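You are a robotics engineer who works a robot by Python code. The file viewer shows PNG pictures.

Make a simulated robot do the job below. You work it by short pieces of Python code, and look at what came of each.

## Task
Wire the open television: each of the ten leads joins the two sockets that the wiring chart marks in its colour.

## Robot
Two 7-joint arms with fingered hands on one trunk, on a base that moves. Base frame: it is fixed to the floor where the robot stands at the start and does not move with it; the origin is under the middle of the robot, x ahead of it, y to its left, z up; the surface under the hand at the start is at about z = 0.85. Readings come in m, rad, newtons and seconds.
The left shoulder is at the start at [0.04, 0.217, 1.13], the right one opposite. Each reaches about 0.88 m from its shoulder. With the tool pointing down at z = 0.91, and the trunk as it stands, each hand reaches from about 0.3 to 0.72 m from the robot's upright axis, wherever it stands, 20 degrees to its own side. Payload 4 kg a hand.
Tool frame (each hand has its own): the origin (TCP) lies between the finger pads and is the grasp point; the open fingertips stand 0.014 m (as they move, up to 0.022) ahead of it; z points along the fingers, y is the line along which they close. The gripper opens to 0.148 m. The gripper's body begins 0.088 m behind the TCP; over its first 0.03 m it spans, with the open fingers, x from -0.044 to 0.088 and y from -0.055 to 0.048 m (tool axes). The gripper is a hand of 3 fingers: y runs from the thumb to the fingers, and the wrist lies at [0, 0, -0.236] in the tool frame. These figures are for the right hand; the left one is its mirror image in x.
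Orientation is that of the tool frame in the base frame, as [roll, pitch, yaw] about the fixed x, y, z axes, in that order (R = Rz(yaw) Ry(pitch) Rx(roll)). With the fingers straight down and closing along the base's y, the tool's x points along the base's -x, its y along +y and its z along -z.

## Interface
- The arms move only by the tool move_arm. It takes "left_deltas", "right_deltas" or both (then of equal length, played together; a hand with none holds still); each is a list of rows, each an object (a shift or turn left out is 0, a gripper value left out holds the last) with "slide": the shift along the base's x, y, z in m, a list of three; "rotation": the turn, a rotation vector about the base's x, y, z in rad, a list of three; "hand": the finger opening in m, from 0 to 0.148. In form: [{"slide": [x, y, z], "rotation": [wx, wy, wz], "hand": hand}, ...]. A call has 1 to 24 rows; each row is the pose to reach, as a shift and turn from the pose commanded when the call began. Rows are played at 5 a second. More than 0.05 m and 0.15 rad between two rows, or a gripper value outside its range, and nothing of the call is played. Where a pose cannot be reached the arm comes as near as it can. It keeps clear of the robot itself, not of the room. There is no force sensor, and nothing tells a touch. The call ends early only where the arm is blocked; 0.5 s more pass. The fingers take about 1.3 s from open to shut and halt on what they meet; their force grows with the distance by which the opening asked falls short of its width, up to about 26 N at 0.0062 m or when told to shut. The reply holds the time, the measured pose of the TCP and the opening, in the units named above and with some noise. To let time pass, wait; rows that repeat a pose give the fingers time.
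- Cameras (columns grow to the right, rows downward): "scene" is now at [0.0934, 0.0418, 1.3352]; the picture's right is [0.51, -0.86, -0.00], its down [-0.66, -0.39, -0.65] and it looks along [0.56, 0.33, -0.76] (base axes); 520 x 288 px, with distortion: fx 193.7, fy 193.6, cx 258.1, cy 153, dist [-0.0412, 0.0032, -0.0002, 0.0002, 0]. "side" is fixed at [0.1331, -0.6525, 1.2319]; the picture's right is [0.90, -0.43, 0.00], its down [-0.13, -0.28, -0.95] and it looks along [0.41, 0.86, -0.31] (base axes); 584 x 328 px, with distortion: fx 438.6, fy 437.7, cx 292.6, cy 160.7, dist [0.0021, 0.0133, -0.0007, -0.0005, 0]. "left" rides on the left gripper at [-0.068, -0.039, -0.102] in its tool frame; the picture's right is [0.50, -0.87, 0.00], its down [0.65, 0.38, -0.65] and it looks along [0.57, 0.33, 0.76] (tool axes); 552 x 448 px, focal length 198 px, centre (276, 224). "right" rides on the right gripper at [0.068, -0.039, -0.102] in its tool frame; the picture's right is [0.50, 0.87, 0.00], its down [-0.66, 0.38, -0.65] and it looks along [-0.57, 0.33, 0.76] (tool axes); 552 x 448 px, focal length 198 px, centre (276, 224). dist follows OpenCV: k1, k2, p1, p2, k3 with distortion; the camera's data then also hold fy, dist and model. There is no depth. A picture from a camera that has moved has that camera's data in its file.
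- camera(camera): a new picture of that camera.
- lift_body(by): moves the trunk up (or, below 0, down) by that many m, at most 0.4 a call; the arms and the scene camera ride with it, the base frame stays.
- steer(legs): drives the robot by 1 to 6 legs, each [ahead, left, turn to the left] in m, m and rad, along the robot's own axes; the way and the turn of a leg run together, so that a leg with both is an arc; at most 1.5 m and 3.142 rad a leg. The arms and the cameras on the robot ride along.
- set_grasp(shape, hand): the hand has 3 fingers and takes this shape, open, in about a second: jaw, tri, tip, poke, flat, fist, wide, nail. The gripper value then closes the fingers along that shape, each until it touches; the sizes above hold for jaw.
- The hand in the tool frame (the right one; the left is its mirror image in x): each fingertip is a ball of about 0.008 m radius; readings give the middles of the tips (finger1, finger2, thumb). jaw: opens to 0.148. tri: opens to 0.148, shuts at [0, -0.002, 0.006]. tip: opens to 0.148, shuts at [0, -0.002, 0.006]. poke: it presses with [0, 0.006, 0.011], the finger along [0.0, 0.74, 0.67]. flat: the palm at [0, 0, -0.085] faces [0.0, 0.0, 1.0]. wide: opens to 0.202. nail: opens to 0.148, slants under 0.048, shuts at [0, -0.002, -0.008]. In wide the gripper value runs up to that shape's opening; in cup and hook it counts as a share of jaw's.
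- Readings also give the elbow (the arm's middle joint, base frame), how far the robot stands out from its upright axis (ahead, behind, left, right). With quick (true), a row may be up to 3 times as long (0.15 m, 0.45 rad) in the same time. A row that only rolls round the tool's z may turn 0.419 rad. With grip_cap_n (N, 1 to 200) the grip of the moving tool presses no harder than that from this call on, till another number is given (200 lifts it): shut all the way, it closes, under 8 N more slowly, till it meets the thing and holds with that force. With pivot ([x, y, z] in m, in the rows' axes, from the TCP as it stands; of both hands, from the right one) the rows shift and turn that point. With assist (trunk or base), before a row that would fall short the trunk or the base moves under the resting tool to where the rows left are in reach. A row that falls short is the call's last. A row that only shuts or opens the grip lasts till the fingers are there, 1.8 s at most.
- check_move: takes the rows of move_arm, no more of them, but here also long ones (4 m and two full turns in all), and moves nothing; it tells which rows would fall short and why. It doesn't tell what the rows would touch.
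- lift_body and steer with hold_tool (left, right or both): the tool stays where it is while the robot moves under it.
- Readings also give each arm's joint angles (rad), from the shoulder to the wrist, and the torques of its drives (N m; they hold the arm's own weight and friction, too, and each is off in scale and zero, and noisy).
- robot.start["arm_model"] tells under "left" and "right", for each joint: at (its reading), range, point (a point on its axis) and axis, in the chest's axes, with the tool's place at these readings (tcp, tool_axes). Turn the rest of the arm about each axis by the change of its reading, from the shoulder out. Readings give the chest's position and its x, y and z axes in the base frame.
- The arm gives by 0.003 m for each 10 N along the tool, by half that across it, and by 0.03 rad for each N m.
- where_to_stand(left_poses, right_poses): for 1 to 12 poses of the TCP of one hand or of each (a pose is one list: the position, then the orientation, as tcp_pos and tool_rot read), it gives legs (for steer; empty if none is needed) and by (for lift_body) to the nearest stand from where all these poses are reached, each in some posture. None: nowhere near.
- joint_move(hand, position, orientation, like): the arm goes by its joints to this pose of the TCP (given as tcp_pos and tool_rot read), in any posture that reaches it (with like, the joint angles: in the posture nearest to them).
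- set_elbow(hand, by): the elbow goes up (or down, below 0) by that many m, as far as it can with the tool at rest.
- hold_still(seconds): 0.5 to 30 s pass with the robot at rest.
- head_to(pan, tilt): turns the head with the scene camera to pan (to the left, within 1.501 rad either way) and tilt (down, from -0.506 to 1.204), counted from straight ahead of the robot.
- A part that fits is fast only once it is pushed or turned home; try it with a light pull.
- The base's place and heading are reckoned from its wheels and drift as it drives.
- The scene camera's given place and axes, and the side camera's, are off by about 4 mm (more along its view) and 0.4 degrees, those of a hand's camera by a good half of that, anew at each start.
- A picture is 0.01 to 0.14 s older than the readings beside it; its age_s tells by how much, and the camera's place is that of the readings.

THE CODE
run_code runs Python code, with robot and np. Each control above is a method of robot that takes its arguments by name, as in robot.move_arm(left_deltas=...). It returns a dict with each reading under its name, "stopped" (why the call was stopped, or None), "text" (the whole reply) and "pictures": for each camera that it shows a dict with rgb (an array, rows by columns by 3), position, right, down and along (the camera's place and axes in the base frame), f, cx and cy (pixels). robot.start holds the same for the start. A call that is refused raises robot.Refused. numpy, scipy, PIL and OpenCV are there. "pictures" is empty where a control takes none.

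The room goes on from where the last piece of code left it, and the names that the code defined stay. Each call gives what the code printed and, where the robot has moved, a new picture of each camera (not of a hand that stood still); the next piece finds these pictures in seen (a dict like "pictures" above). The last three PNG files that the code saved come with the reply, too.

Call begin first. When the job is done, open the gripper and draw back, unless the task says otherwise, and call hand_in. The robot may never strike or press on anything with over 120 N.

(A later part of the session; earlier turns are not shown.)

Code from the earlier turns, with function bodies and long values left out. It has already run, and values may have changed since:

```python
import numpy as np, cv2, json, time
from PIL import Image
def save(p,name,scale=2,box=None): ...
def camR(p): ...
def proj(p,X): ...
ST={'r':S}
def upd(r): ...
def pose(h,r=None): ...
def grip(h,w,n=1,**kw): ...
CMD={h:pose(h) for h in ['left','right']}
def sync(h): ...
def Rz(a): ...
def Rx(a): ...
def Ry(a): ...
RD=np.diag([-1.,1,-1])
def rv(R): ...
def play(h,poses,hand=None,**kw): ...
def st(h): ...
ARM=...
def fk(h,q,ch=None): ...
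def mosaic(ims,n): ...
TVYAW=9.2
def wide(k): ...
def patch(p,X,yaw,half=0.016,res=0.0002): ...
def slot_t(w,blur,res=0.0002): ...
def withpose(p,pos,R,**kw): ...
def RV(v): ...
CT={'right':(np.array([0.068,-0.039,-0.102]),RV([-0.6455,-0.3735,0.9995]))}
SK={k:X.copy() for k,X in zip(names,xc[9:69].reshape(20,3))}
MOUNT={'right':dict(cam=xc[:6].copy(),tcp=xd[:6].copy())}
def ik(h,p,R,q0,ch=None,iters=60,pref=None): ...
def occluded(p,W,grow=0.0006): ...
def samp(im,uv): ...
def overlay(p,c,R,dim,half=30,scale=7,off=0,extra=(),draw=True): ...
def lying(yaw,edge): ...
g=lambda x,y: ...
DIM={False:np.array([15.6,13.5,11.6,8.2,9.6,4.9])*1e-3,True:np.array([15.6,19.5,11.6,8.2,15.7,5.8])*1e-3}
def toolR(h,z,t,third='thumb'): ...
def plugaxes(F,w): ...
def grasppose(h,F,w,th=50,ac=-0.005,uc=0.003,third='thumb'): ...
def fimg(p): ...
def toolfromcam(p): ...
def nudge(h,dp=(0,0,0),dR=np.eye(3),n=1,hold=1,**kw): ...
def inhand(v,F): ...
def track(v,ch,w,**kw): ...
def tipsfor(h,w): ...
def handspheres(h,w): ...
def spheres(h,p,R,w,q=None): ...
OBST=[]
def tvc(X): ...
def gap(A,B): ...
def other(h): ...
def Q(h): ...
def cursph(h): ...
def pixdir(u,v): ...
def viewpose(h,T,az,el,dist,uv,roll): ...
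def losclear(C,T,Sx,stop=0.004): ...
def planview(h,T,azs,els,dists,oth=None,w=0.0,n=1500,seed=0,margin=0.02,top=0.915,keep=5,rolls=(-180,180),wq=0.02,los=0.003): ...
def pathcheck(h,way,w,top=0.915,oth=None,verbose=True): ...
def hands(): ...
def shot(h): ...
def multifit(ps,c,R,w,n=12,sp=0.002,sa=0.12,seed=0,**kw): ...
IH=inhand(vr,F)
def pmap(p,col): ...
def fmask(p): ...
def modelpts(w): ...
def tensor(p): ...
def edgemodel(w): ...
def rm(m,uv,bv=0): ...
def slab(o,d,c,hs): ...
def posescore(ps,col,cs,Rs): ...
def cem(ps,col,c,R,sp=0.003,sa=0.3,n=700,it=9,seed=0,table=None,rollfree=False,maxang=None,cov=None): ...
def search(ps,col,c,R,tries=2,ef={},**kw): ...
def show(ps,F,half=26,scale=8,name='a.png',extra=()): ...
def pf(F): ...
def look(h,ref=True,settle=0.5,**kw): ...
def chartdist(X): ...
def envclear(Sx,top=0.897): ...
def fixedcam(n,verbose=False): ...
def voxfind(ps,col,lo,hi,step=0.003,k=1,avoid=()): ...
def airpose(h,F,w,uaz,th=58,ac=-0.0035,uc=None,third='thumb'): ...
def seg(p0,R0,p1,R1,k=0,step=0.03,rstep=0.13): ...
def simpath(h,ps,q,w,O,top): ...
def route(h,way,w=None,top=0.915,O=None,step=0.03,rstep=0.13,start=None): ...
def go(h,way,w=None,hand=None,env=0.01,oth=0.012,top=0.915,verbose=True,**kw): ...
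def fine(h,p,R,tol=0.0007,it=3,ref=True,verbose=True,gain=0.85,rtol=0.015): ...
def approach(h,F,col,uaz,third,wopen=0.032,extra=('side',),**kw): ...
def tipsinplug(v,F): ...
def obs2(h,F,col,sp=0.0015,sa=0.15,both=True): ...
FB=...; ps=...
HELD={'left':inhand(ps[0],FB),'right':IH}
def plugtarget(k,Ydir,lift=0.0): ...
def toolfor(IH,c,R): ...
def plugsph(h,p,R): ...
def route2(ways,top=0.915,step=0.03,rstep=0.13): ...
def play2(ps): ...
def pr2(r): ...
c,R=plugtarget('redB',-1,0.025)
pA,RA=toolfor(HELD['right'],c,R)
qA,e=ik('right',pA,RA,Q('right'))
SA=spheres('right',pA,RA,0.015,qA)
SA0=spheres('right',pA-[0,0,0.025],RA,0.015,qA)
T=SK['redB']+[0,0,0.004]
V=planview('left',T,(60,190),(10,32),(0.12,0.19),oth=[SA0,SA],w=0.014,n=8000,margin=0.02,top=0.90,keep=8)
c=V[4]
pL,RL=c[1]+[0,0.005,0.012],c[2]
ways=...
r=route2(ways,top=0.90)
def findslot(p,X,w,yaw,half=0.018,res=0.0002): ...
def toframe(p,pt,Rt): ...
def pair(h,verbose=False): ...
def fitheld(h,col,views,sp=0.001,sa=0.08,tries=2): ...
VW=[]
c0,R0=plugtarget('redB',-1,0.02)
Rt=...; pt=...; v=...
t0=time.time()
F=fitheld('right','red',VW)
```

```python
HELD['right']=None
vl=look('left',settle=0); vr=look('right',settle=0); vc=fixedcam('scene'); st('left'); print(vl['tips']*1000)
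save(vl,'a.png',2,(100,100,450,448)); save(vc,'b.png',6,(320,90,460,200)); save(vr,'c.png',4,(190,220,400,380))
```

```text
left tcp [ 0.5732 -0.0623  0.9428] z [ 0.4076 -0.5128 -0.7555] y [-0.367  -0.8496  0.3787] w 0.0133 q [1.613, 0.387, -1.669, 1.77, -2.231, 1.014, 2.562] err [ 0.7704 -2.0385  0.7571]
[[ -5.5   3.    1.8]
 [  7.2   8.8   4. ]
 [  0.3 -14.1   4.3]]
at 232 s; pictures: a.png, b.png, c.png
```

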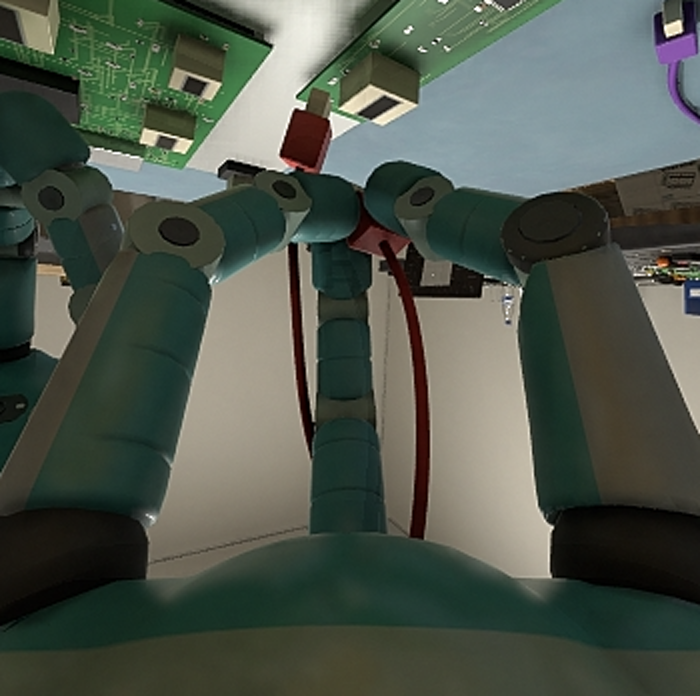

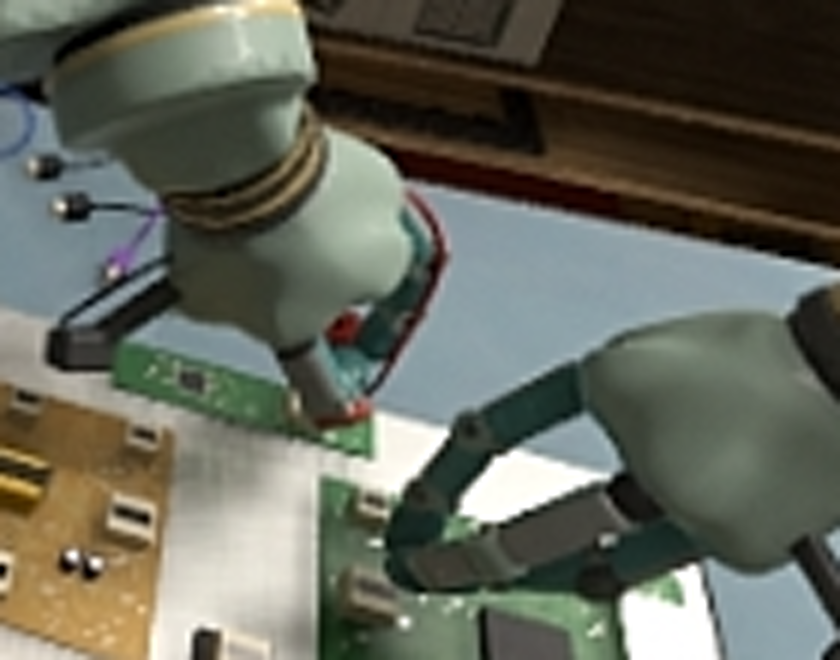

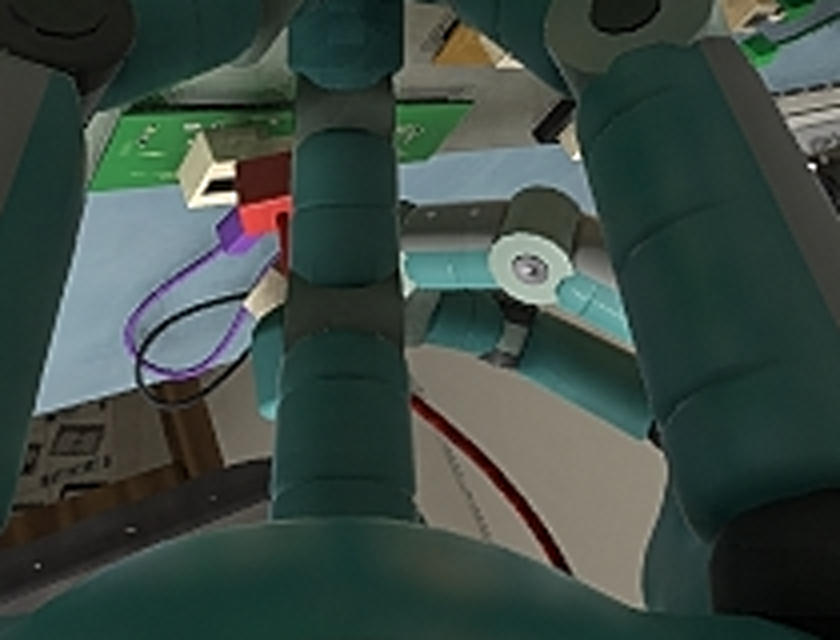

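```python
p,R=pose('right'); go('right',[(p+[-0.01,-0.08,0.06],R)],top=0.897,env=0.005)
def leanR(h,uaz,lean,third):
    u=Rz(uaz)@np.array([1.,0,0]); a=np.array([0,0,-1.]); th=np.radians(90-lean); return toolR(h,a*np.sin(th)-u*np.cos(th),a*np.cos(th)+u*np.sin(th),third)
p,R=pose('left'); go('left',[(p+[0,0,0.05],R),(np.array([0.54,0.0,1.12]),leanR('left',110,40,'f1'))],top=0.897,step=0.02,rstep=0.1)
upd(robot.hold_still(seconds=2)); vl=look('left',settle=0); print(vl['tips']*1000)
```

```text
route right ok True env 0.031 oth 0.056 lim 0.79 [ 1.7   0.89 -1.55  1.72 -1.63  1.74  1.77] 4
route left ok True env 0.045 oth 0.112 lim 0.83 [ 1.93  0.55 -1.57  1.68 -1.52  1.2   0.64] 18
[[ -5.5   3.    1.8]
 [  7.2   8.8   4. ]
 [  0.3 -14.1   4.3]]
at 240 s; pictures: scene, right, left, side
```

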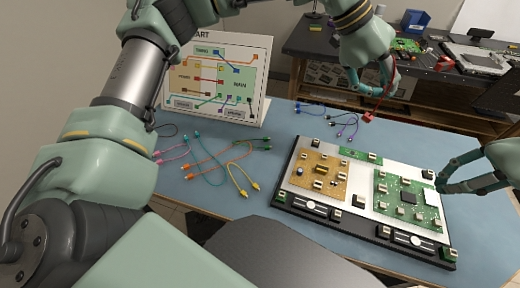

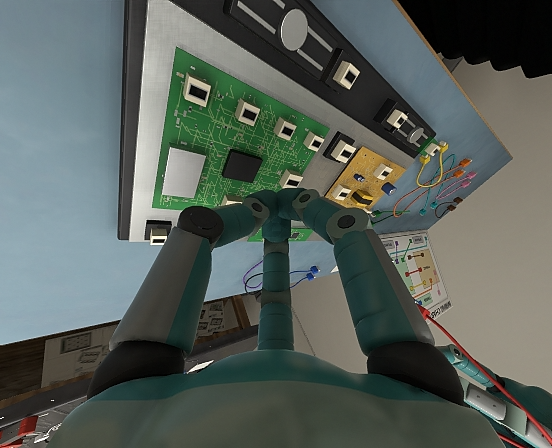

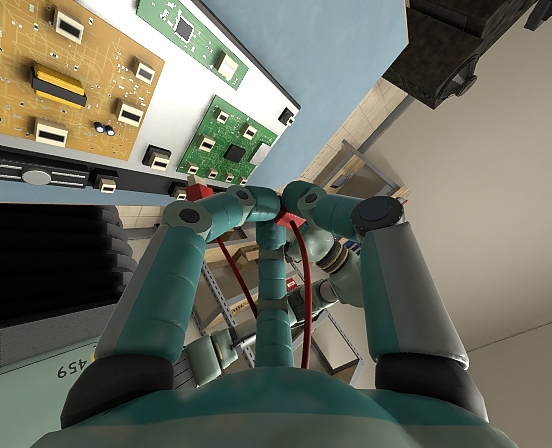

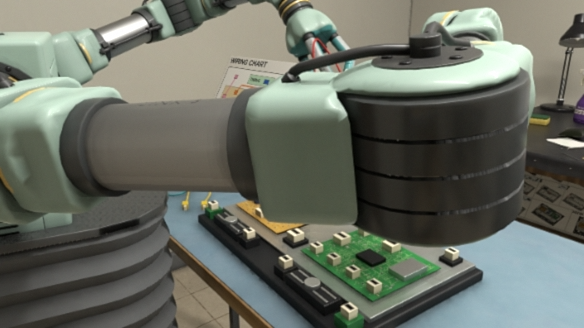

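```python
p,R=pose('right'); go('right',[(np.array([0.52,-0.27,1.06]),Rx(15)@RD)],top=0.897)
go('left',[(np.array([0.50,0.02,1.12]),leanR('left',140,-25,'f1'))],top=0.897,step=0.02,rstep=0.1)
upd(robot.hold_still(seconds=2)); vl=look('left',settle=0); print(vl['tips']*1000)
```

```text
route right ok True env 0.094 oth 0.190 lim 0.88 [ 1.96  0.86 -1.68  1.51 -1.76  1.96  1.62] 4
route left ok True env 0.203 oth 0.183 lim 0.19 [ 2.18 -0.22 -2.36  0.72 -1.61  2.62 -0.08] 13
[[ -5.5   3.    1.8]
 [  7.2   8.8   4. ]
 [  0.4 -13.1   5. ]]
at 248 s; pictures: scene, right, left, side
```

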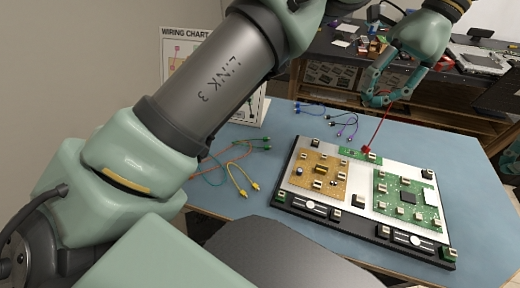

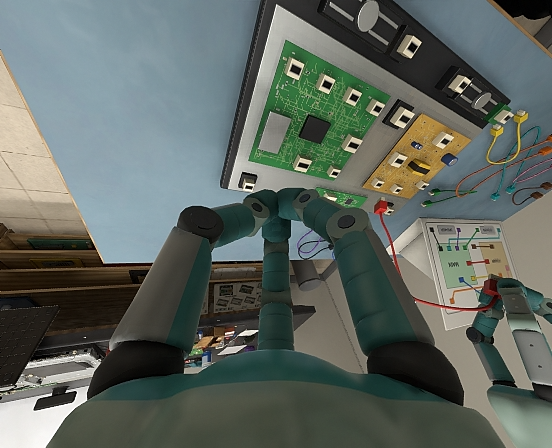

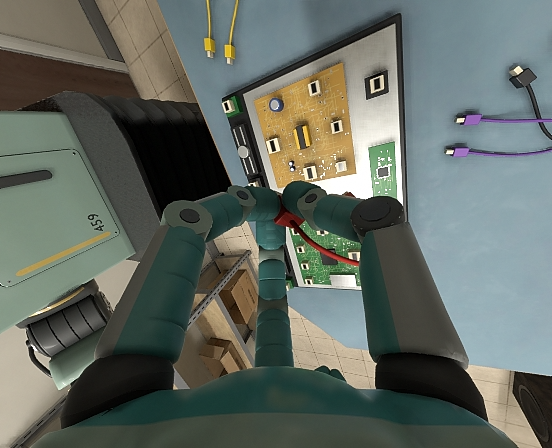

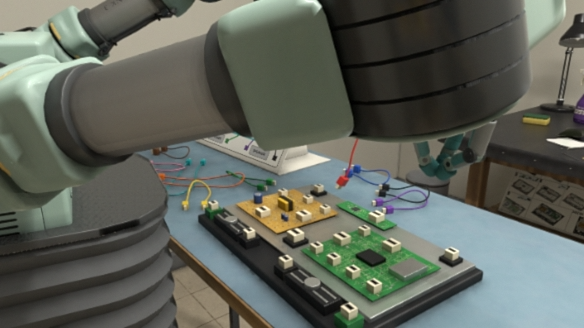

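```python
OBST.append(np.array([0.133,-0.6525,1.232,0.05])); print(ST['r']['right_elbow'])
go('left',[(np.array([0.52,0.04,1.12]),leanR('left',100,5,'f1'))],top=0.897,step=0.02,rstep=0.1)
def viewsof(h,T,specs,w=None,top=0.915,margin=0.025,n=3000,held=None,extra=None):
    out=[]
    for azs,els,ds in specs:
        O=cursph(other(h)); oth=[O]+([extra] if extra is not None else [])
        V=planview(h,T,azs,els,ds,oth=oth,w=ST['r'][h+'_width'],n=n,margin=margin,top=top,keep=8); done=False
        for c in V:
            r=route(h,[(c[1],c[2])],top=top,O=np.vstack(oth))
            if r['ok'] and r['env']>0.008 and r['oth']>0.012:
                print('view',np.round(c[4][:3],2),np.round(r['q'],2)); sync(h); res=play(h,r['ps']+[r['ps'][-1]]); done=True; break
        if not done: print('no view',azs,len(V)); continue
        if held:
            v,o,pt,Rt=pair(held); out.append(toframe(o,pt,Rt)); last=toframe(v,pt,Rt)
        else: out.append(look(h))
    return out+([last] if held and out else [])
pt,Rt=pose('left'); T=pt+Rt@HELD['left'][0]
cab=np.array([np.r_[T+Rz(-80)@np.array([0.05,0,0])+[0,0,z],0.03] for z in np.arange(-0.18,0.04,0.03)])
VW=viewsof('right',T,[((-140,-110),(-25,5),(0.15,0.2)),((-55,-25),(-25,5),(0.15,0.2))],held='left',extra=cab)
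F=fitheld('left','red',VW,sp=0.002,sa=0.2); show(VW,F,34,6)
```

```text
[0.2816, -0.4727, 1.2305]
route left ok True env 0.208 oth 0.194 lim 0.67 [ 2.17  0.27 -1.85  1.34 -1.54  1.85  0.07] 9
no view (-140, -110) 0
no view (-55, -25) 0
Traceback (most recent call last):
  File "code44", line 21, in <module>
    F=fitheld('left','red',VW,sp=0.002,sa=0.2); show(VW,F,34,6)
  File "code40", line 21, in fitheld
    F=search(views,col,*HELD[h],sp=sp,sa=sa,tries=tries,ef=dict(freecam=0.0003)); pf(F)
  File "code26", line 60, in search
    rs=[cem(ps,col,c,R,seed=s,**kw) for s in range(tries)]; c,R,s=max(rs,key=lambda x:x[2])
        ~~~^^^^^^^^^^^^^^^^^^^^^^^^
  File "code26", line 53, in cem
    o=np.argsort(-sc)[:max(8,80-10*i)]; best=(cs[o[0]],Rs[o[0]],sc[o[0]]); k=rng.choice(o,n); m=rng.uniform(0.3,1.3,(n,1))
                                                                ~~^^^^^^
TypeError: 'int' object is not subscriptable
at 251 s; pictures: scene, left, side
```

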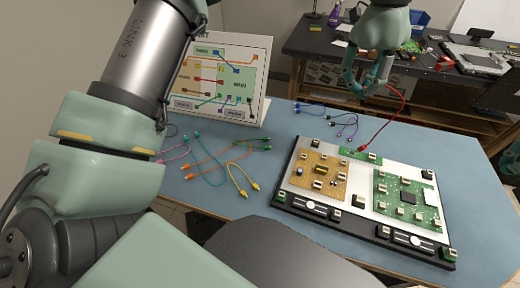

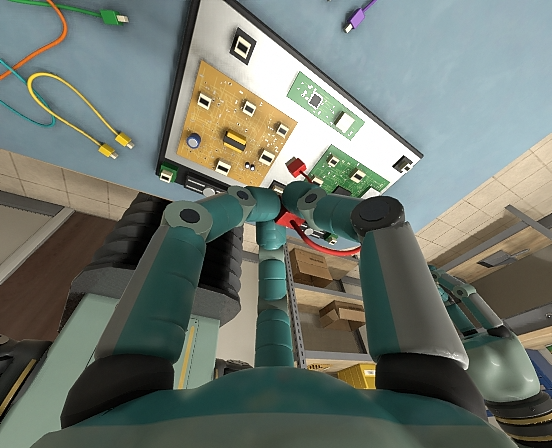

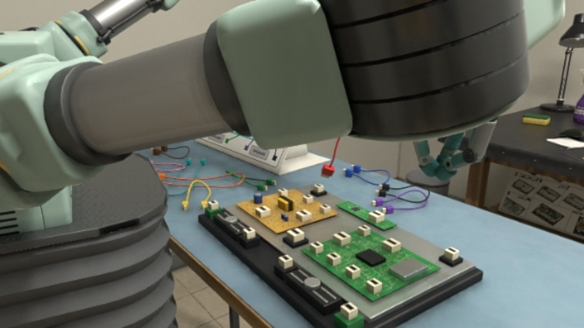

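```python
T=pt+Rt@(HELD['left'][0]+HELD['left'][1][:,0]*0.016)
VW=viewsof('right',T,[((-150,-110),(-25,5),(0.15,0.22)),((-60,-25),(-25,5),(0.15,0.22))],held='left',extra=cab,margin=0.015)
F=fitheld('left','red',VW,sp=0.002,sa=0.2); show(VW,F,34,6)
```

```text
view [-134.29   -0.77    0.16] [ 1.69  0.6  -1.35  2.33 -2.14  1.08  1.79]
no view (-60, -25) 8
c [ 0.007  -0.0053  0.0058] a [-0.287  0.191  0.939] Y [ 0.881 -0.332  0.337] q [0.5  0.59] sd [0.4 0.3 0.3 0.4 0.4 0.5] s [213. 214.]
   tips [[1.4, -15.1, 3.3], [0.9, -5.1, 13.3], [-0.3, -3.5, -9.6]] moved [ 1.5 -1.3 -1.8] [7.8 1.3 2.7]
at 255 s; pictures: scene, right, side, a.png
```

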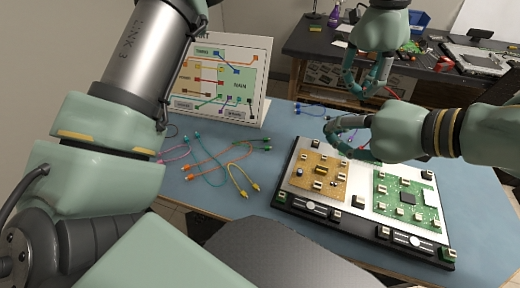

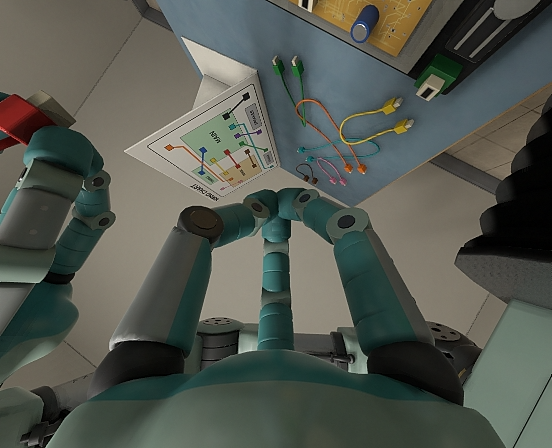

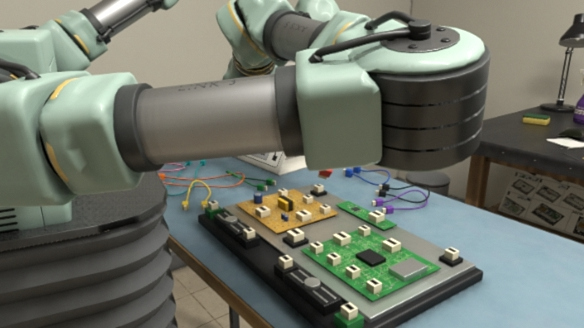

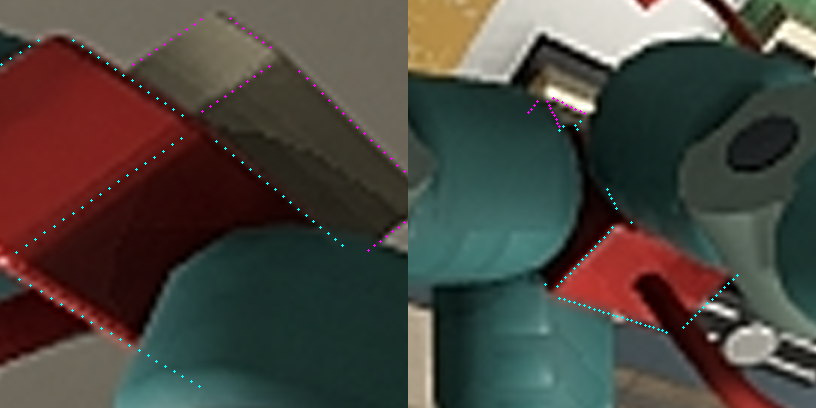

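```python
p,R=pose('right'); go('right',[(np.array([0.44,-0.12,1.04]),leanR('right',-100,35,'thumb'))],hand=0.05)
def findhang(col,holder,extra=('side','scene')):
    ps=[look('left'),look('right',settle=0)]+[fixedcam(n) for n in extra]; pa=pose(holder)[0]
    X=voxfind(ps,col,pa+[-0.12,-0.12,-0.3],pa+[0.12,0.12,-0.06]); print(X)
    F=search(ps[:3],col,X[0][0],Ry(90),sp=0.002,sa=0.3,rollfree=True,tries=3,ef=dict(freecam=0.0005)); pf(F); return F,ps[:3]
FA,ps=findhang('red','left'); show(ps,FA,30,6)
def airoptions(h,F,w,azs,back=0.05,**kw):
    seen=set()
    for uaz in azs:
        for third in ['thumb','f1']:
            pg,Rg=airpose(h,F,w,uaz,third=third,**kw); u=-Rg[:,2]*[1,1,0]; u/=np.linalg.norm(u)
            r=route(h,[(pg+u*0.08+[0,0,0.03],Rg),(pg,Rg)],0.05); print('  ',uaz,third,r['ok'],'env %.3f oth %.3f'%(r['env'],r['oth']),np.round(r['q'],2),'z',np.round(Rg[:,2],2))
airoptions('right',FA,True,[-180,-90,0])
```

```text
route right ok True env 0.094 oth 0.044 lim 0.43 [ 1.62  0.91 -1.29  2.08 -1.69  1.47  2.52] 13
[(array([ 0.5094, -0.0132,  0.9704]), np.float32(0.7271731))]
c [ 0.5081 -0.0131  0.9719] a [-0.16   0.472 -0.867] Y [ 0.927 -0.231 -0.297] q [0.94 0.67 0.17] sd [0.4 0.5 0.4 1.  0.9 1.2] s [166. 167. 167.]
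face 1 uaz 166 uc 2.0
   -180 thumb True env 0.042 oth 0.033 [ 1.97  0.43 -1.87  2.01 -2.02  1.2  -1.38] z [ 0.36  0.28 -0.89]
face 1 uaz 166 uc 2.0
   -180 f1 True env 0.042 oth 0.035 [ 1.74  0.46 -1.59  2.01 -2.22  1.51  2.64] z [ 0.36  0.28 -0.89]
face 2 uaz -112 uc -2.0
   -90 thumb True env 0.019 oth 0.096 [ 1.27  0.72 -1.24  1.8  -1.48  1.02  2.57] z [ 0.04  0.85 -0.52]
face 2 uaz -112 uc -2.0
   -90 f1 True env 0.019 oth 0.096 [ 1.25  0.72 -1.21  1.8  -1.5   1.04  0.47] z [ 0.04  0.85 -0.52]
face 1 uaz -14 uc 2.0
   0 thumb False env 0.058 oth 0.095 [ 1.67  0.05 -2.25  0.22 -1.37  2.8  -0.61] z [-0.63  0.52 -0.58]
face 1 uaz -14 uc 2.0
   0 f1 False env 0.070 oth 0.091 [ 2.05  0.35 -2.47  1.16 -0.53  1.65  2.97] z [-0.63  0.52 -0.58]
at 259 s; pictures: scene, right, side, a.png
```

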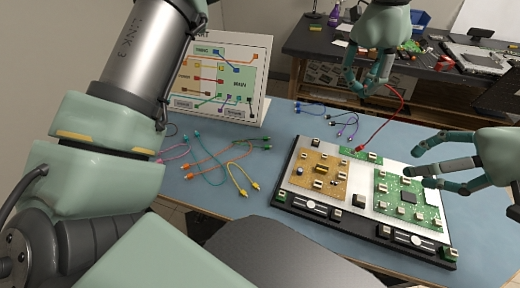

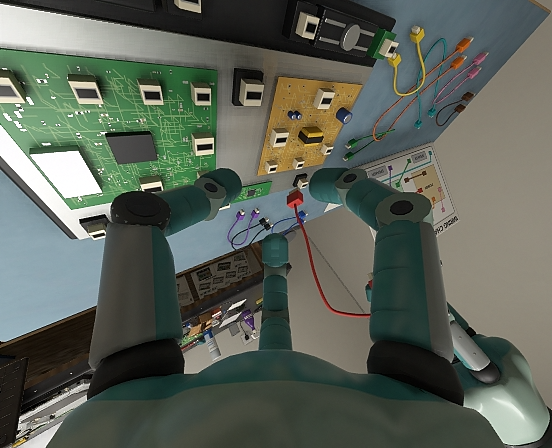

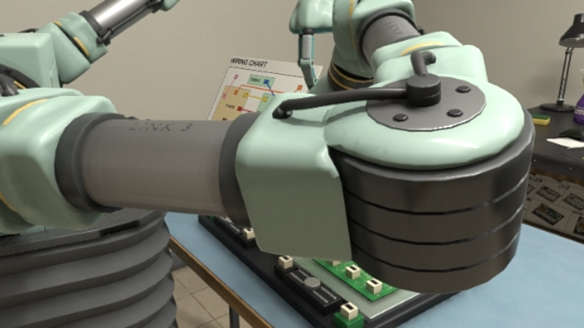

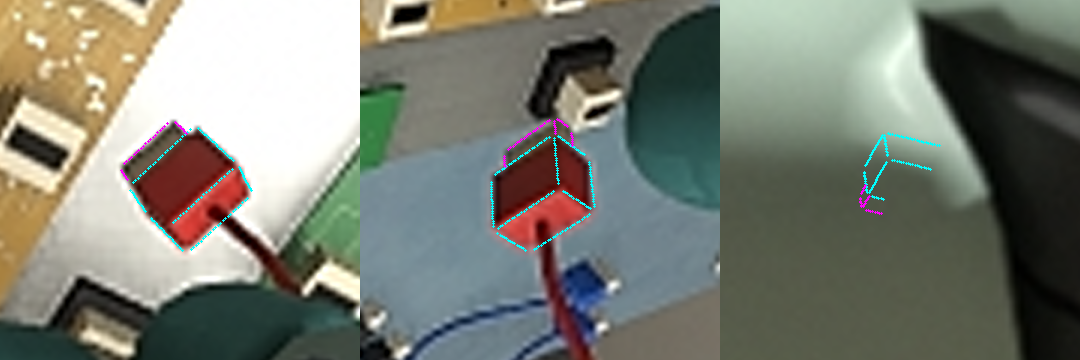

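```python
def approach(h,F,col,uaz,third,wopen=0.032,**kw):
    for i in range(3):
        v=look(h); ps=[v,look(other(h),settle=0)]
        F=search(ps,col,F['c'],F['R'],sp=0.002,sa=0.1,tries=1,ef=dict(freecam=0.0005)); pf(F)
        pg,Rg=airpose(h,F,wide(col),uaz,third=third,**kw); pt,Rt=toolfromcam(v); e=pg-pt; er=np.degrees(rv(Rg@Rt.T)); print('   err',np.round(e*1000,1),np.round(er,1))
        if F['q'][0]<0.55: raise RuntimeError('poor fit')
        if np.linalg.norm(e)<0.0012 and np.linalg.norm(er)<3 and ST['r'][h+'_width']<wopen+0.004: break
        fine(h,pg,Rg,it=2,tol=0.0006)
        if ST['r'][h+'_width']>wopen+0.004: grip(h,wopen)
    return F,ps
kw=dict(th=60,ac=-0.004)
pg,Rg=airpose('right',FA,True,-112,third='f1',**kw); u=-Rg[:,2]*[1,1,0]; u/=np.linalg.norm(u)
go('right',[(pg+u*0.07+[0,0,0.02],Rg),(pg-Rg[:,2]*0.012,Rg)],hand=0.05,env=0.005)
FA,ps=approach('right',FA,'red',-112,'f1',wopen=0.036,**kw); show(ps,FA,34,6,'b.png')
def obs2(h,F,col,sp=0.0015,sa=0.15):
    v,o,pt,Rt=pair(h); ps=[v,o]
    F=search(ps,col,F['c'],F['R'],sp=sp,sa=sa,tries=2,ef=dict(freecam=0.0005)); pf(F); IH=inhand(v,F); HELD[h]=IH
    print('   w',ST['r'][h+'_width'],'tips',tipsinplug(v,F),'r',np.round(np.hypot(*v['tips'][:,:2].T)*1000,1),'theta %.0f'%np.degrees(np.arcsin(IH[1][2,0]))); return F,ps
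ims=[]
for cap in [3,7,14]:
    r=grip('right',0.0,n=2,grip_cap_n=cap); FA,ps=obs2('right',FA,'red'); ims+=[overlay(p,FA['c'],FA['R'],FA['dim'],28,5,o) for p,o in zip(ps,FA['offs'])]
    if FA['q'][0]<0.35: break
Image.fromarray(mosaic(ims,6)).save('a.png')
```

```text
face 2 uaz -112 uc -2.0
route right ok True env 0.027 oth 0.095 lim 0.72 [ 1.29  0.73 -1.21  1.79 -1.49  1.09  0.45] 18
c [ 0.5081 -0.0123  0.9725] a [-0.177  0.505 -0.845] Y [ 0.898 -0.269 -0.349] q [0.89 0.7 ] sd [0.4 0.5 0.5 0.6 0.5 0.6] s [252.]
face 2 uaz -116 uc -2.0
   err [-1.2 11.6 -6.6] [ 1.4  2.6 -2.8]
  fine [[-1.2, 11.6, -6.6], [0.8, -0.1, -0.0], [0.0, 0.1, -0.5]] [-0.   0.3 -0.1]
c [ 0.508  -0.0121  0.9728] a [-0.174  0.496 -0.851] Y [ 0.893 -0.285 -0.349] q [0.8  0.78] sd [0.4 0.4 0.5 0.6 0.4 0.7] s [226.]
face 2 uaz -117 uc -2.0
   err [-0.2  0.2 -0.2] [-0.8  0.6 -0.8]
c [ 0.5078 -0.01    0.9738] a [-0.098  0.62  -0.779] Y [ 0.925 -0.233 -0.302] q [0.76 0.8 ] sd [0.4 0.5 0.5 0.6 0.6 1. ] s [101. 101.]
   w 0.0159 tips [[1.0, -0.4, 13.2], [-3.3, -15.2, -2.1], [-2.8, 16.5, -0.4]] r [ 5.8 18.8 18. ] theta 69
c [ 0.5079 -0.0101  0.9742] a [-0.11   0.631 -0.768] Y [ 0.919 -0.229 -0.32 ] q [0.9  0.77] sd [0.4 0.5 0.5 0.7 0.6 1. ] s [85. 85.]
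   w 0.0148 tips [[-0.5, 1.3, 11.8], [-2.5, -15.2, -1.8], [-2.2, 15.2, 0.3]] r [ 3.6 18.8 16.4] theta 69
c [ 0.5076 -0.0102  0.9747] a [-0.08   0.632 -0.771] Y [ 0.914 -0.262 -0.31 ] q [0.82 0.81] sd [0.4 0.5 0.5 0.7 0.7 1.3] s [77. 78.]
   w 0.0155 tips [[0.3, 1.0, 11.5], [-3.0, -15.2, -0.7], [-2.9, 14.8, 1.2]] r [ 3.5 18.8 15.4] theta 70
at 272 s; pictures: scene, right, side, b.png, a.png
```

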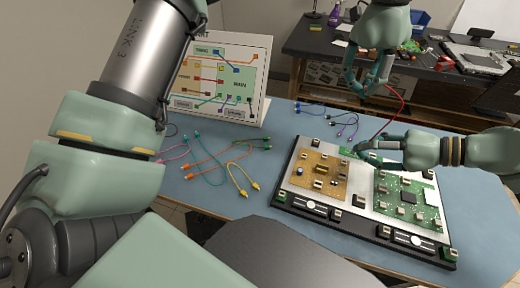

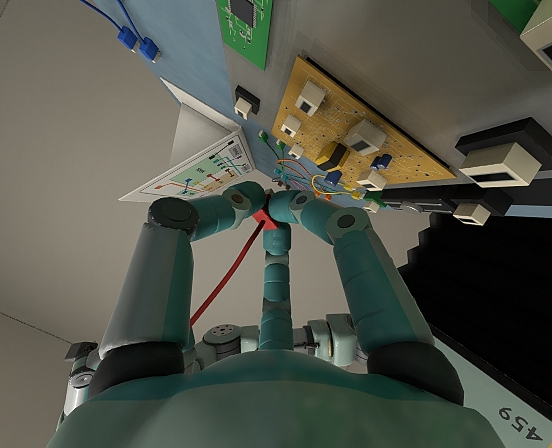

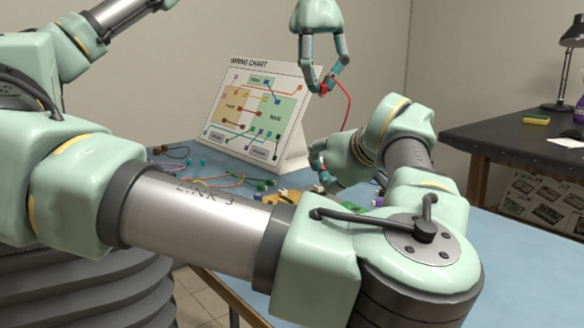

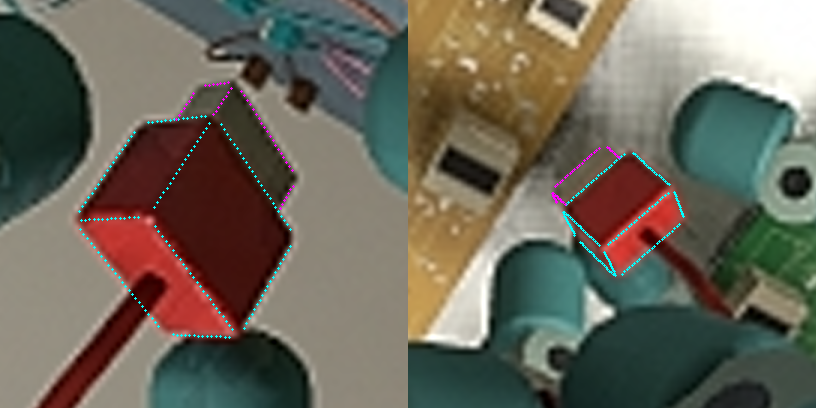

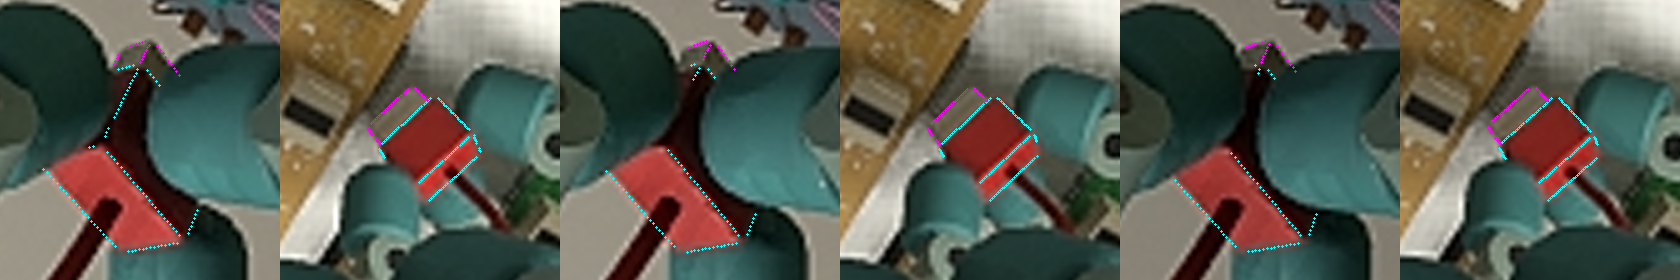

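```python
THIRD={'left':'f1','right':'f1'}
def tdir(h,R,third=None):
    sg=1 if h=='right' else -1
    return R@{'thumb':np.array([0,-1.,0]),'f1':np.array([0.866*sg,0.5,0]),'f2':np.array([-0.866*sg,0.5,0])}[third or THIRD[h]]
def fakecam(h,p,R,tips):
    m=MOUNT[h]['tcp']; Rc=R@CT[h][1]; return withpose(dict(f=198.4,cx=275.5,cy=223.5,hands=[(tips,p,R)]),p+R@CT[h][0]+Rc@m[:3],Rc)
def planhold(h,T,oth,azs,n=20000,seed=0,keep=6,top=0.90,margin=0.02,els=(15,48),dmax=0.13,gapang=45,dist=(0.06,0.13),leans=(0,65),q0=None,hts=(0.035,0.08)):
    rng=np.random.default_rng(seed); O=np.vstack(oth); tips=np.array(ST['r'][h+'_fingertips']); w=ST['r'][h+'_width']; q0=Q(h) if q0 is None else q0; sh=fk(h,q0)[2][1]; cands=[]
    pts=T+np.array([[0,0,-0.004],[0,0,0.024],[0.012,0,0.004],[-0.012,0,0.004],[0,0.012,0.004],[0,-0.012,0.004],[0,0,0.01]])
    for i in range(n):
        az=rng.uniform(*azs); d=rng.uniform(*dist); p=T+Rz(az)@np.array([d,0,0])+[0,0,rng.uniform(*hts)]
        if np.linalg.norm(p-T)>dmax: continue
        uaz=az+rng.uniform(-gapang,gapang); lean=rng.uniform(*leans); R=leanR(h,uaz,lean,THIRD[h]); rl=rng.uniform(-25,25); R=R@Rz(rl)
        if not 0.29<np.linalg.norm(p-0.236*R[:,2]-sh)<0.63: continue
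        v=fakecam(h,p,R,tips); b=v['position']-T; el=np.degrees(np.arcsin(b[2]/np.linalg.norm(b)))
        if not els[0]<el<els[1]: continue
        uv=proj(v,pts)
        if (uv[:,0]<35).any() or (uv[:,0]>517).any() or (uv[:,1]<25).any() or (uv[:,1]>335).any(): continue
        if occluded(v,pts,0.002).any(): continue
        if losclear(v['position'],T+[0,0,0.002],oth[0])<0.002: continue
        Sx=np.vstack([spheres(h,p,R,w),plugsph(h,p,R)])
        if envclear(Sx,top).min()<0.012 or gap(Sx,O)<margin: continue
        cands.append((-b@v['along']+0.0006*abs(el-28)+0.0003*max(0,lean-40)+0.0002*abs(uaz-az),p,R,dict(camaz=round(np.degrees(np.arctan2(b[1],b[0]))),el=round(el),dist=round(np.linalg.norm(b),3),az=round(az),uaz=round(uaz),lean=round(lean),roll=round(rl),uv=np.round(uv[0]))))
    cands.sort(key=lambda c:c[0]); out=[]
    for c in cands[:60]:
        best=None
        for d7 in (0,2.5,-2.5):
            qq=q0.copy(); qq[6]=np.clip(qq[6]+d7,-2.9,2.9); q,e=ik(h,c[1],c[2],qq)
            if e<1e-3: break
        if e>1e-3: continue
        a=ARM[h]; lim=np.minimum(q-a['lo'],a['hi']-q).min(); Sx=spheres(h,c[1],c[2],w,q)
        if lim<0.1 or envclear(Sx,top).min()<0.012 or gap(Sx,O)<margin: continue
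        out.append((c[0]+0.003*np.abs(q-q0).max(),c[1],c[2],q,c[3]))
    out.sort(key=lambda c:c[0]); return out[:keep]
def insertpose(h,k,leanaz,lift=0.0):
    best=None
    for yd in (1,-1):
        c,R=plugtarget(k,yd,lift); p,Rt=toolfor(HELD[h],c,R); s=tdir(h,Rt)@(Rz(leanaz)@np.array([1.,0,0]))
        if best is None or s>best[0]: best=(s,p,Rt,yd)
    return best[1:]
pI,RI,yd=insertpose('left','redA',100); qI,e=ik('left',pI,RI,Q('left')); print(pI,RI[:,2],yd,qI,e)
SI=[spheres('left',pI+[0,0,z],RI,0.014,qI) for z in (0.008,0,0.035)]
t0=time.time(); V=planhold('right',SK['redA'],SI,(-130,-30)); print(time.time()-t0)
for c in V: print(round(c[0],3),c[1],np.round(c[3],2),c[4])
```

```text
[0.4648 0.004  0.9064] [ 0.1259 -0.3211 -0.9387] -1 [ 1.7471  0.4555 -1.812   1.97   -1.9318  1.2013  0.9867] 7.131071331221874e-07
12.497169256210327
0.155 [ 0.4047 -0.1077  0.9337] [ 1.46  0.87 -1.41  2.09 -1.71  1.43 -0.38] {'camaz': -81, 'el': 39, 'dist': np.float64(0.191), 'az': -122, 'uaz': -79, 'lean': 32, 'roll': -25, 'uv': array([190.,  55.])}
0.157 [ 0.4532 -0.1239  0.9388] [ 1.65  0.66 -1.58  1.8  -1.77  1.75 -0.92] {'camaz': -56, 'el': 46, 'dist': np.float64(0.187), 'az': -98, 'uaz': -53, 'lean': 17, 'roll': -20, 'uv': array([156.,  69.])}
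0.16 [ 0.4602 -0.1169  0.9346] [ 1.69  0.62 -1.63  1.82 -1.83  1.72 -0.78] {'camaz': -53, 'el': 47, 'dist': np.float64(0.184), 'az': -95, 'uaz': -57, 'lean': 12, 'roll': -19, 'uv': array([149., 102.])}
0.16 [ 0.4431 -0.0919  0.9317] [ 1.52  0.69 -1.47  1.8  -1.66  1.62 -0.83] {'camaz': -55, 'el': 45, 'dist': np.float64(0.171), 'az': -107, 'uaz': -62, 'lean': 29, 'roll': -24, 'uv': array([213.,  89.])}
0.161 [ 0.4152 -0.0941  0.9349] [ 1.47  0.82 -1.41  2.04 -1.69  1.43 -0.32] {'camaz': -75, 'el': 40, 'dist': np.float64(0.184), 'az': -121, 'uaz': -78, 'lean': 32, 'roll': -20, 'uv': array([204.,  81.])}
0.164 [ 0.4222 -0.1028  0.9385] [ 1.53  0.78 -1.45  1.97 -1.69  1.54 -0.4 ] {'camaz': -71, 'el': 40, 'dist': np.float64(0.188), 'az': -116, 'uaz': -71, 'lean': 28, 'roll': -15, 'uv': array([189.,  84.])}
at 272 s; pictures: none, as the robot has not moved
```

```python
c=V[4]; pO,RO=c[1]+[0,0,0.003],c[2]
ways={'left':[(np.array([0.50,0.03,1.06]),RI),(pI+[0,0.0,0.06],RI),(pI+[0,0,0.022],RI)],'right':[(np.array([0.47,-0.07,0.97]),RO),(pO+[0,0,0.01],RO),(pO,RO)]}
r=route2(ways,top=0.90); pr2(r)
def sockpts(k):
    L,Wd=(0.0178,0.0075) if wide(k) else (0.0117,0.0066); R=Rz(TVYAW); s=np.linspace(-1,1,15)
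    return SK[k]+np.vstack([np.c_[s*0+i*Wd/2,s*L/2,s*0] for i in(-1,1)]+[np.c_[s*Wd/2,s*0+i*L/2,s*0] for i in(-1,1)])@R.T
def state(h,k,fit=True,sp=0.0008,sa=0.06,save=True,views=None,name='a.png',half=36,upd_held=True):
    col=k[:-1]; v,o,pt,Rt=pair(h); c,R=pt+Rt@HELD[h][0],Rt@HELD[h][1]
    if fit:
        F=search([o,v],col,c,R,sp=sp,sa=sa,tries=1,ef=dict(freecam=0.0003)); IH=inhand(v,F); dm=(F['c']-c)*1000; da=np.degrees(rv(F['R']@R.T))
    else: F=dict(c=c,R=R,dim=DIM[wide(k)],offs=np.zeros((2,3)),q=np.zeros(2)); IH=HELD[h]; dm=da=np.zeros(3)
    tip=Rz(TVYAW).T@(F['c']+F['R'][:,0]*0.016-SK[k])*1000; a=Rz(TVYAW).T@F['R']; yaw=np.degrees(np.arctan(-a[0,1]/a[1,1]))
    print('tip',np.round(tip,1),'tilt',np.round(np.degrees(a[:2,0]),1),'yaw %.1f'%yaw,'q',np.round(F['q'],2),'ref',o['nref'],v['nref'],'slip',np.round(dm,1),np.round(da,1),'w',ST['r'][h+'_width'])
    if fit and upd_held: HELD[h]=IH
    if save: show([o,v],F,half,7,name,extra=[(sockpts(k),(255,255,0))])
    return dict(F=F,v=v,o=o,pt=pt,Rt=Rt,tip=tip)
if r['ok'] and r['oth']>0.012 and min(r['env'].values())>0.008 and r['dist']<0.18:
    play2(r['ps']); s=state('left','redA',sp=0.0015,sa=0.1); print(tipsinplug(s['v'],s['F']))
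```

```text
route2 True None {'left': np.float64(0.011), 'right': np.float64(0.018)} oth 0.043 dist 0.156 {'left': [1.78, 0.46, -1.78, 1.97, -1.9, 1.25, 0.96], 'right': [1.49, 0.82, -1.44, 2.04, -1.67, 1.41, -0.32]}
tip [ 0.5 -1.5 12.4] tilt [2.1 0.9] yaw 0.0 q [0.8  0.69] ref 6 3 slip [-0.6 -0.8 -1. ] [ 1.2 -1.9  0.1] w 0.0131
[[0.1, -15.0, 2.7], [-0.4, -5.8, 12.5], [-0.2, -5.2, -10.2]]
at 277 s; pictures: scene, right, left, side, a.png
```

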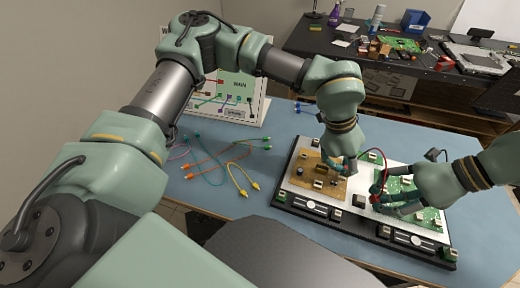

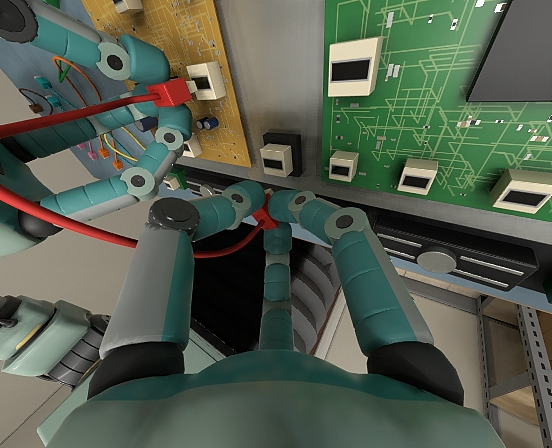

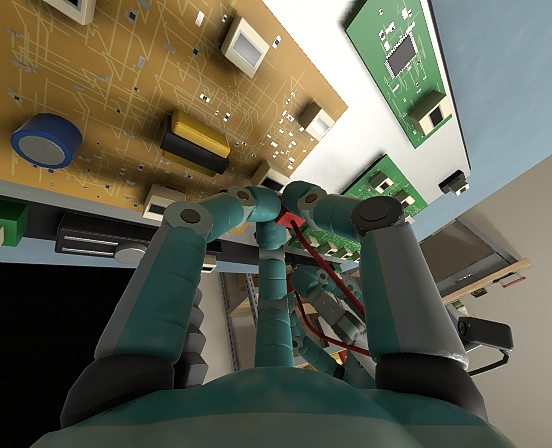

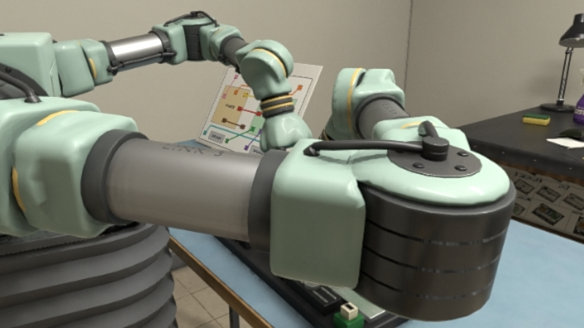

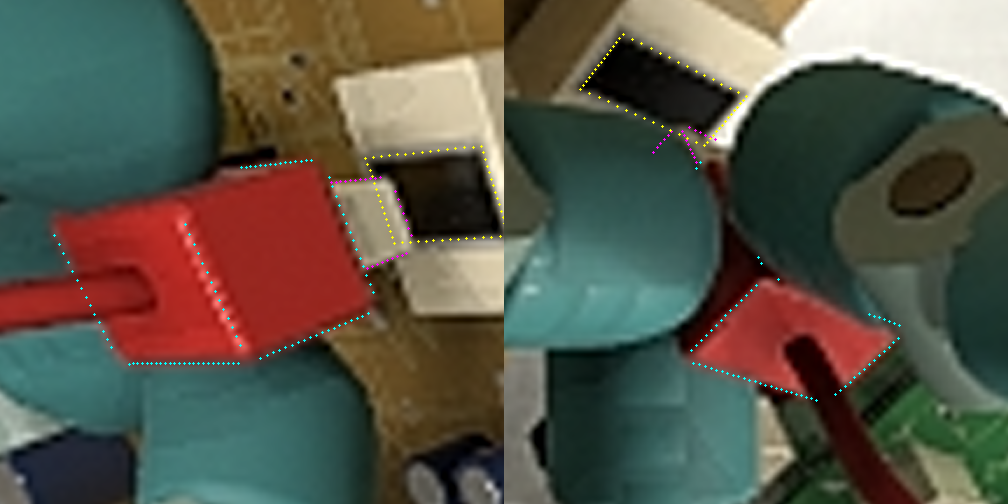

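```python
def correct(h,k,s,ztip,gain=1.0,rot=True,n=None,lat=(0,0),hold=2):
    F=s['F']; yd=np.sign(F['R'][:,1]@Rz(TVYAW)[:,1]); c,R=plugtarget(k,yd,0); tip=F['c']+F['R'][:,0]*0.016
    goal=SK[k]+Rz(TVYAW)@np.array([lat[0],lat[1],ztip]); d=goal-tip; d[:2]*=gain
    w=rv(R@F['R'].T); dR=RV(w*0.8) if rot and np.linalg.norm(w)>np.radians(1.2) else np.eye(3)
    dp=tip+d+dR@(s['pt']-tip)-s['pt']; sync(h)
    return nudge(h,dp,dR,n=n or max(1,int(np.ceil(np.linalg.norm(dp)/0.004))),hold=hold)
correct('left','redA',s,0.003); s=state('left','redA',save=False)
for i in range(3):
    if abs(s['tip'][0])<0.3 and abs(s['tip'][1])<0.45: break
    correct('left','redA',s,0.002,0.8); s=state('left','redA',save=False)
show([s['o'],s['v']],s['F'],36,7,'b.png',extra=[(sockpts('redA'),(255,255,0))])
print(ST['r']['left_joint torques'])
if abs(s['tip'][0])<0.5 and abs(s['tip'][1])<0.8:
    nudge('left',[0,0,-0.001*s['tip'][2]-0.003],n=3,hold=2); s=state('left','redA'); print(ST['r']['left_joint torques'])
```

```text
tip [ 0.9 -0.1  3.7] tilt [1.4 0. ] yaw 0.4 q [0.83 0.71] ref 4 1 slip [ 0.1 -0.1 -0. ] [-0.3 -1.1  0.5] w 0.0128
tip [-0.3 -0.3  2.3] tilt [ 0.5 -0.4] yaw 0.0 q [0.77 0.74] ref 4 2 slip [-0.  -0.4 -0.4] [-0.3 -0.5 -0.4] w 0.0128
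[15.6, 0.21, 6.28, -0.75, -0.07, -0.22, -0.01]
tip [ 0.1  0.  -1.7] tilt [-0.2 -3. ] yaw 1.5 q [0.76 0.73] ref 5 3 slip [0.3 0.1 1.1] [-2.7  0.2  1.4] w 0.0129
[14.88, -1.03, 5.82, -0.29, 0.12, -0.17, -0.02]
at 282 s; pictures: scene, left, side, b.png, a.png
```

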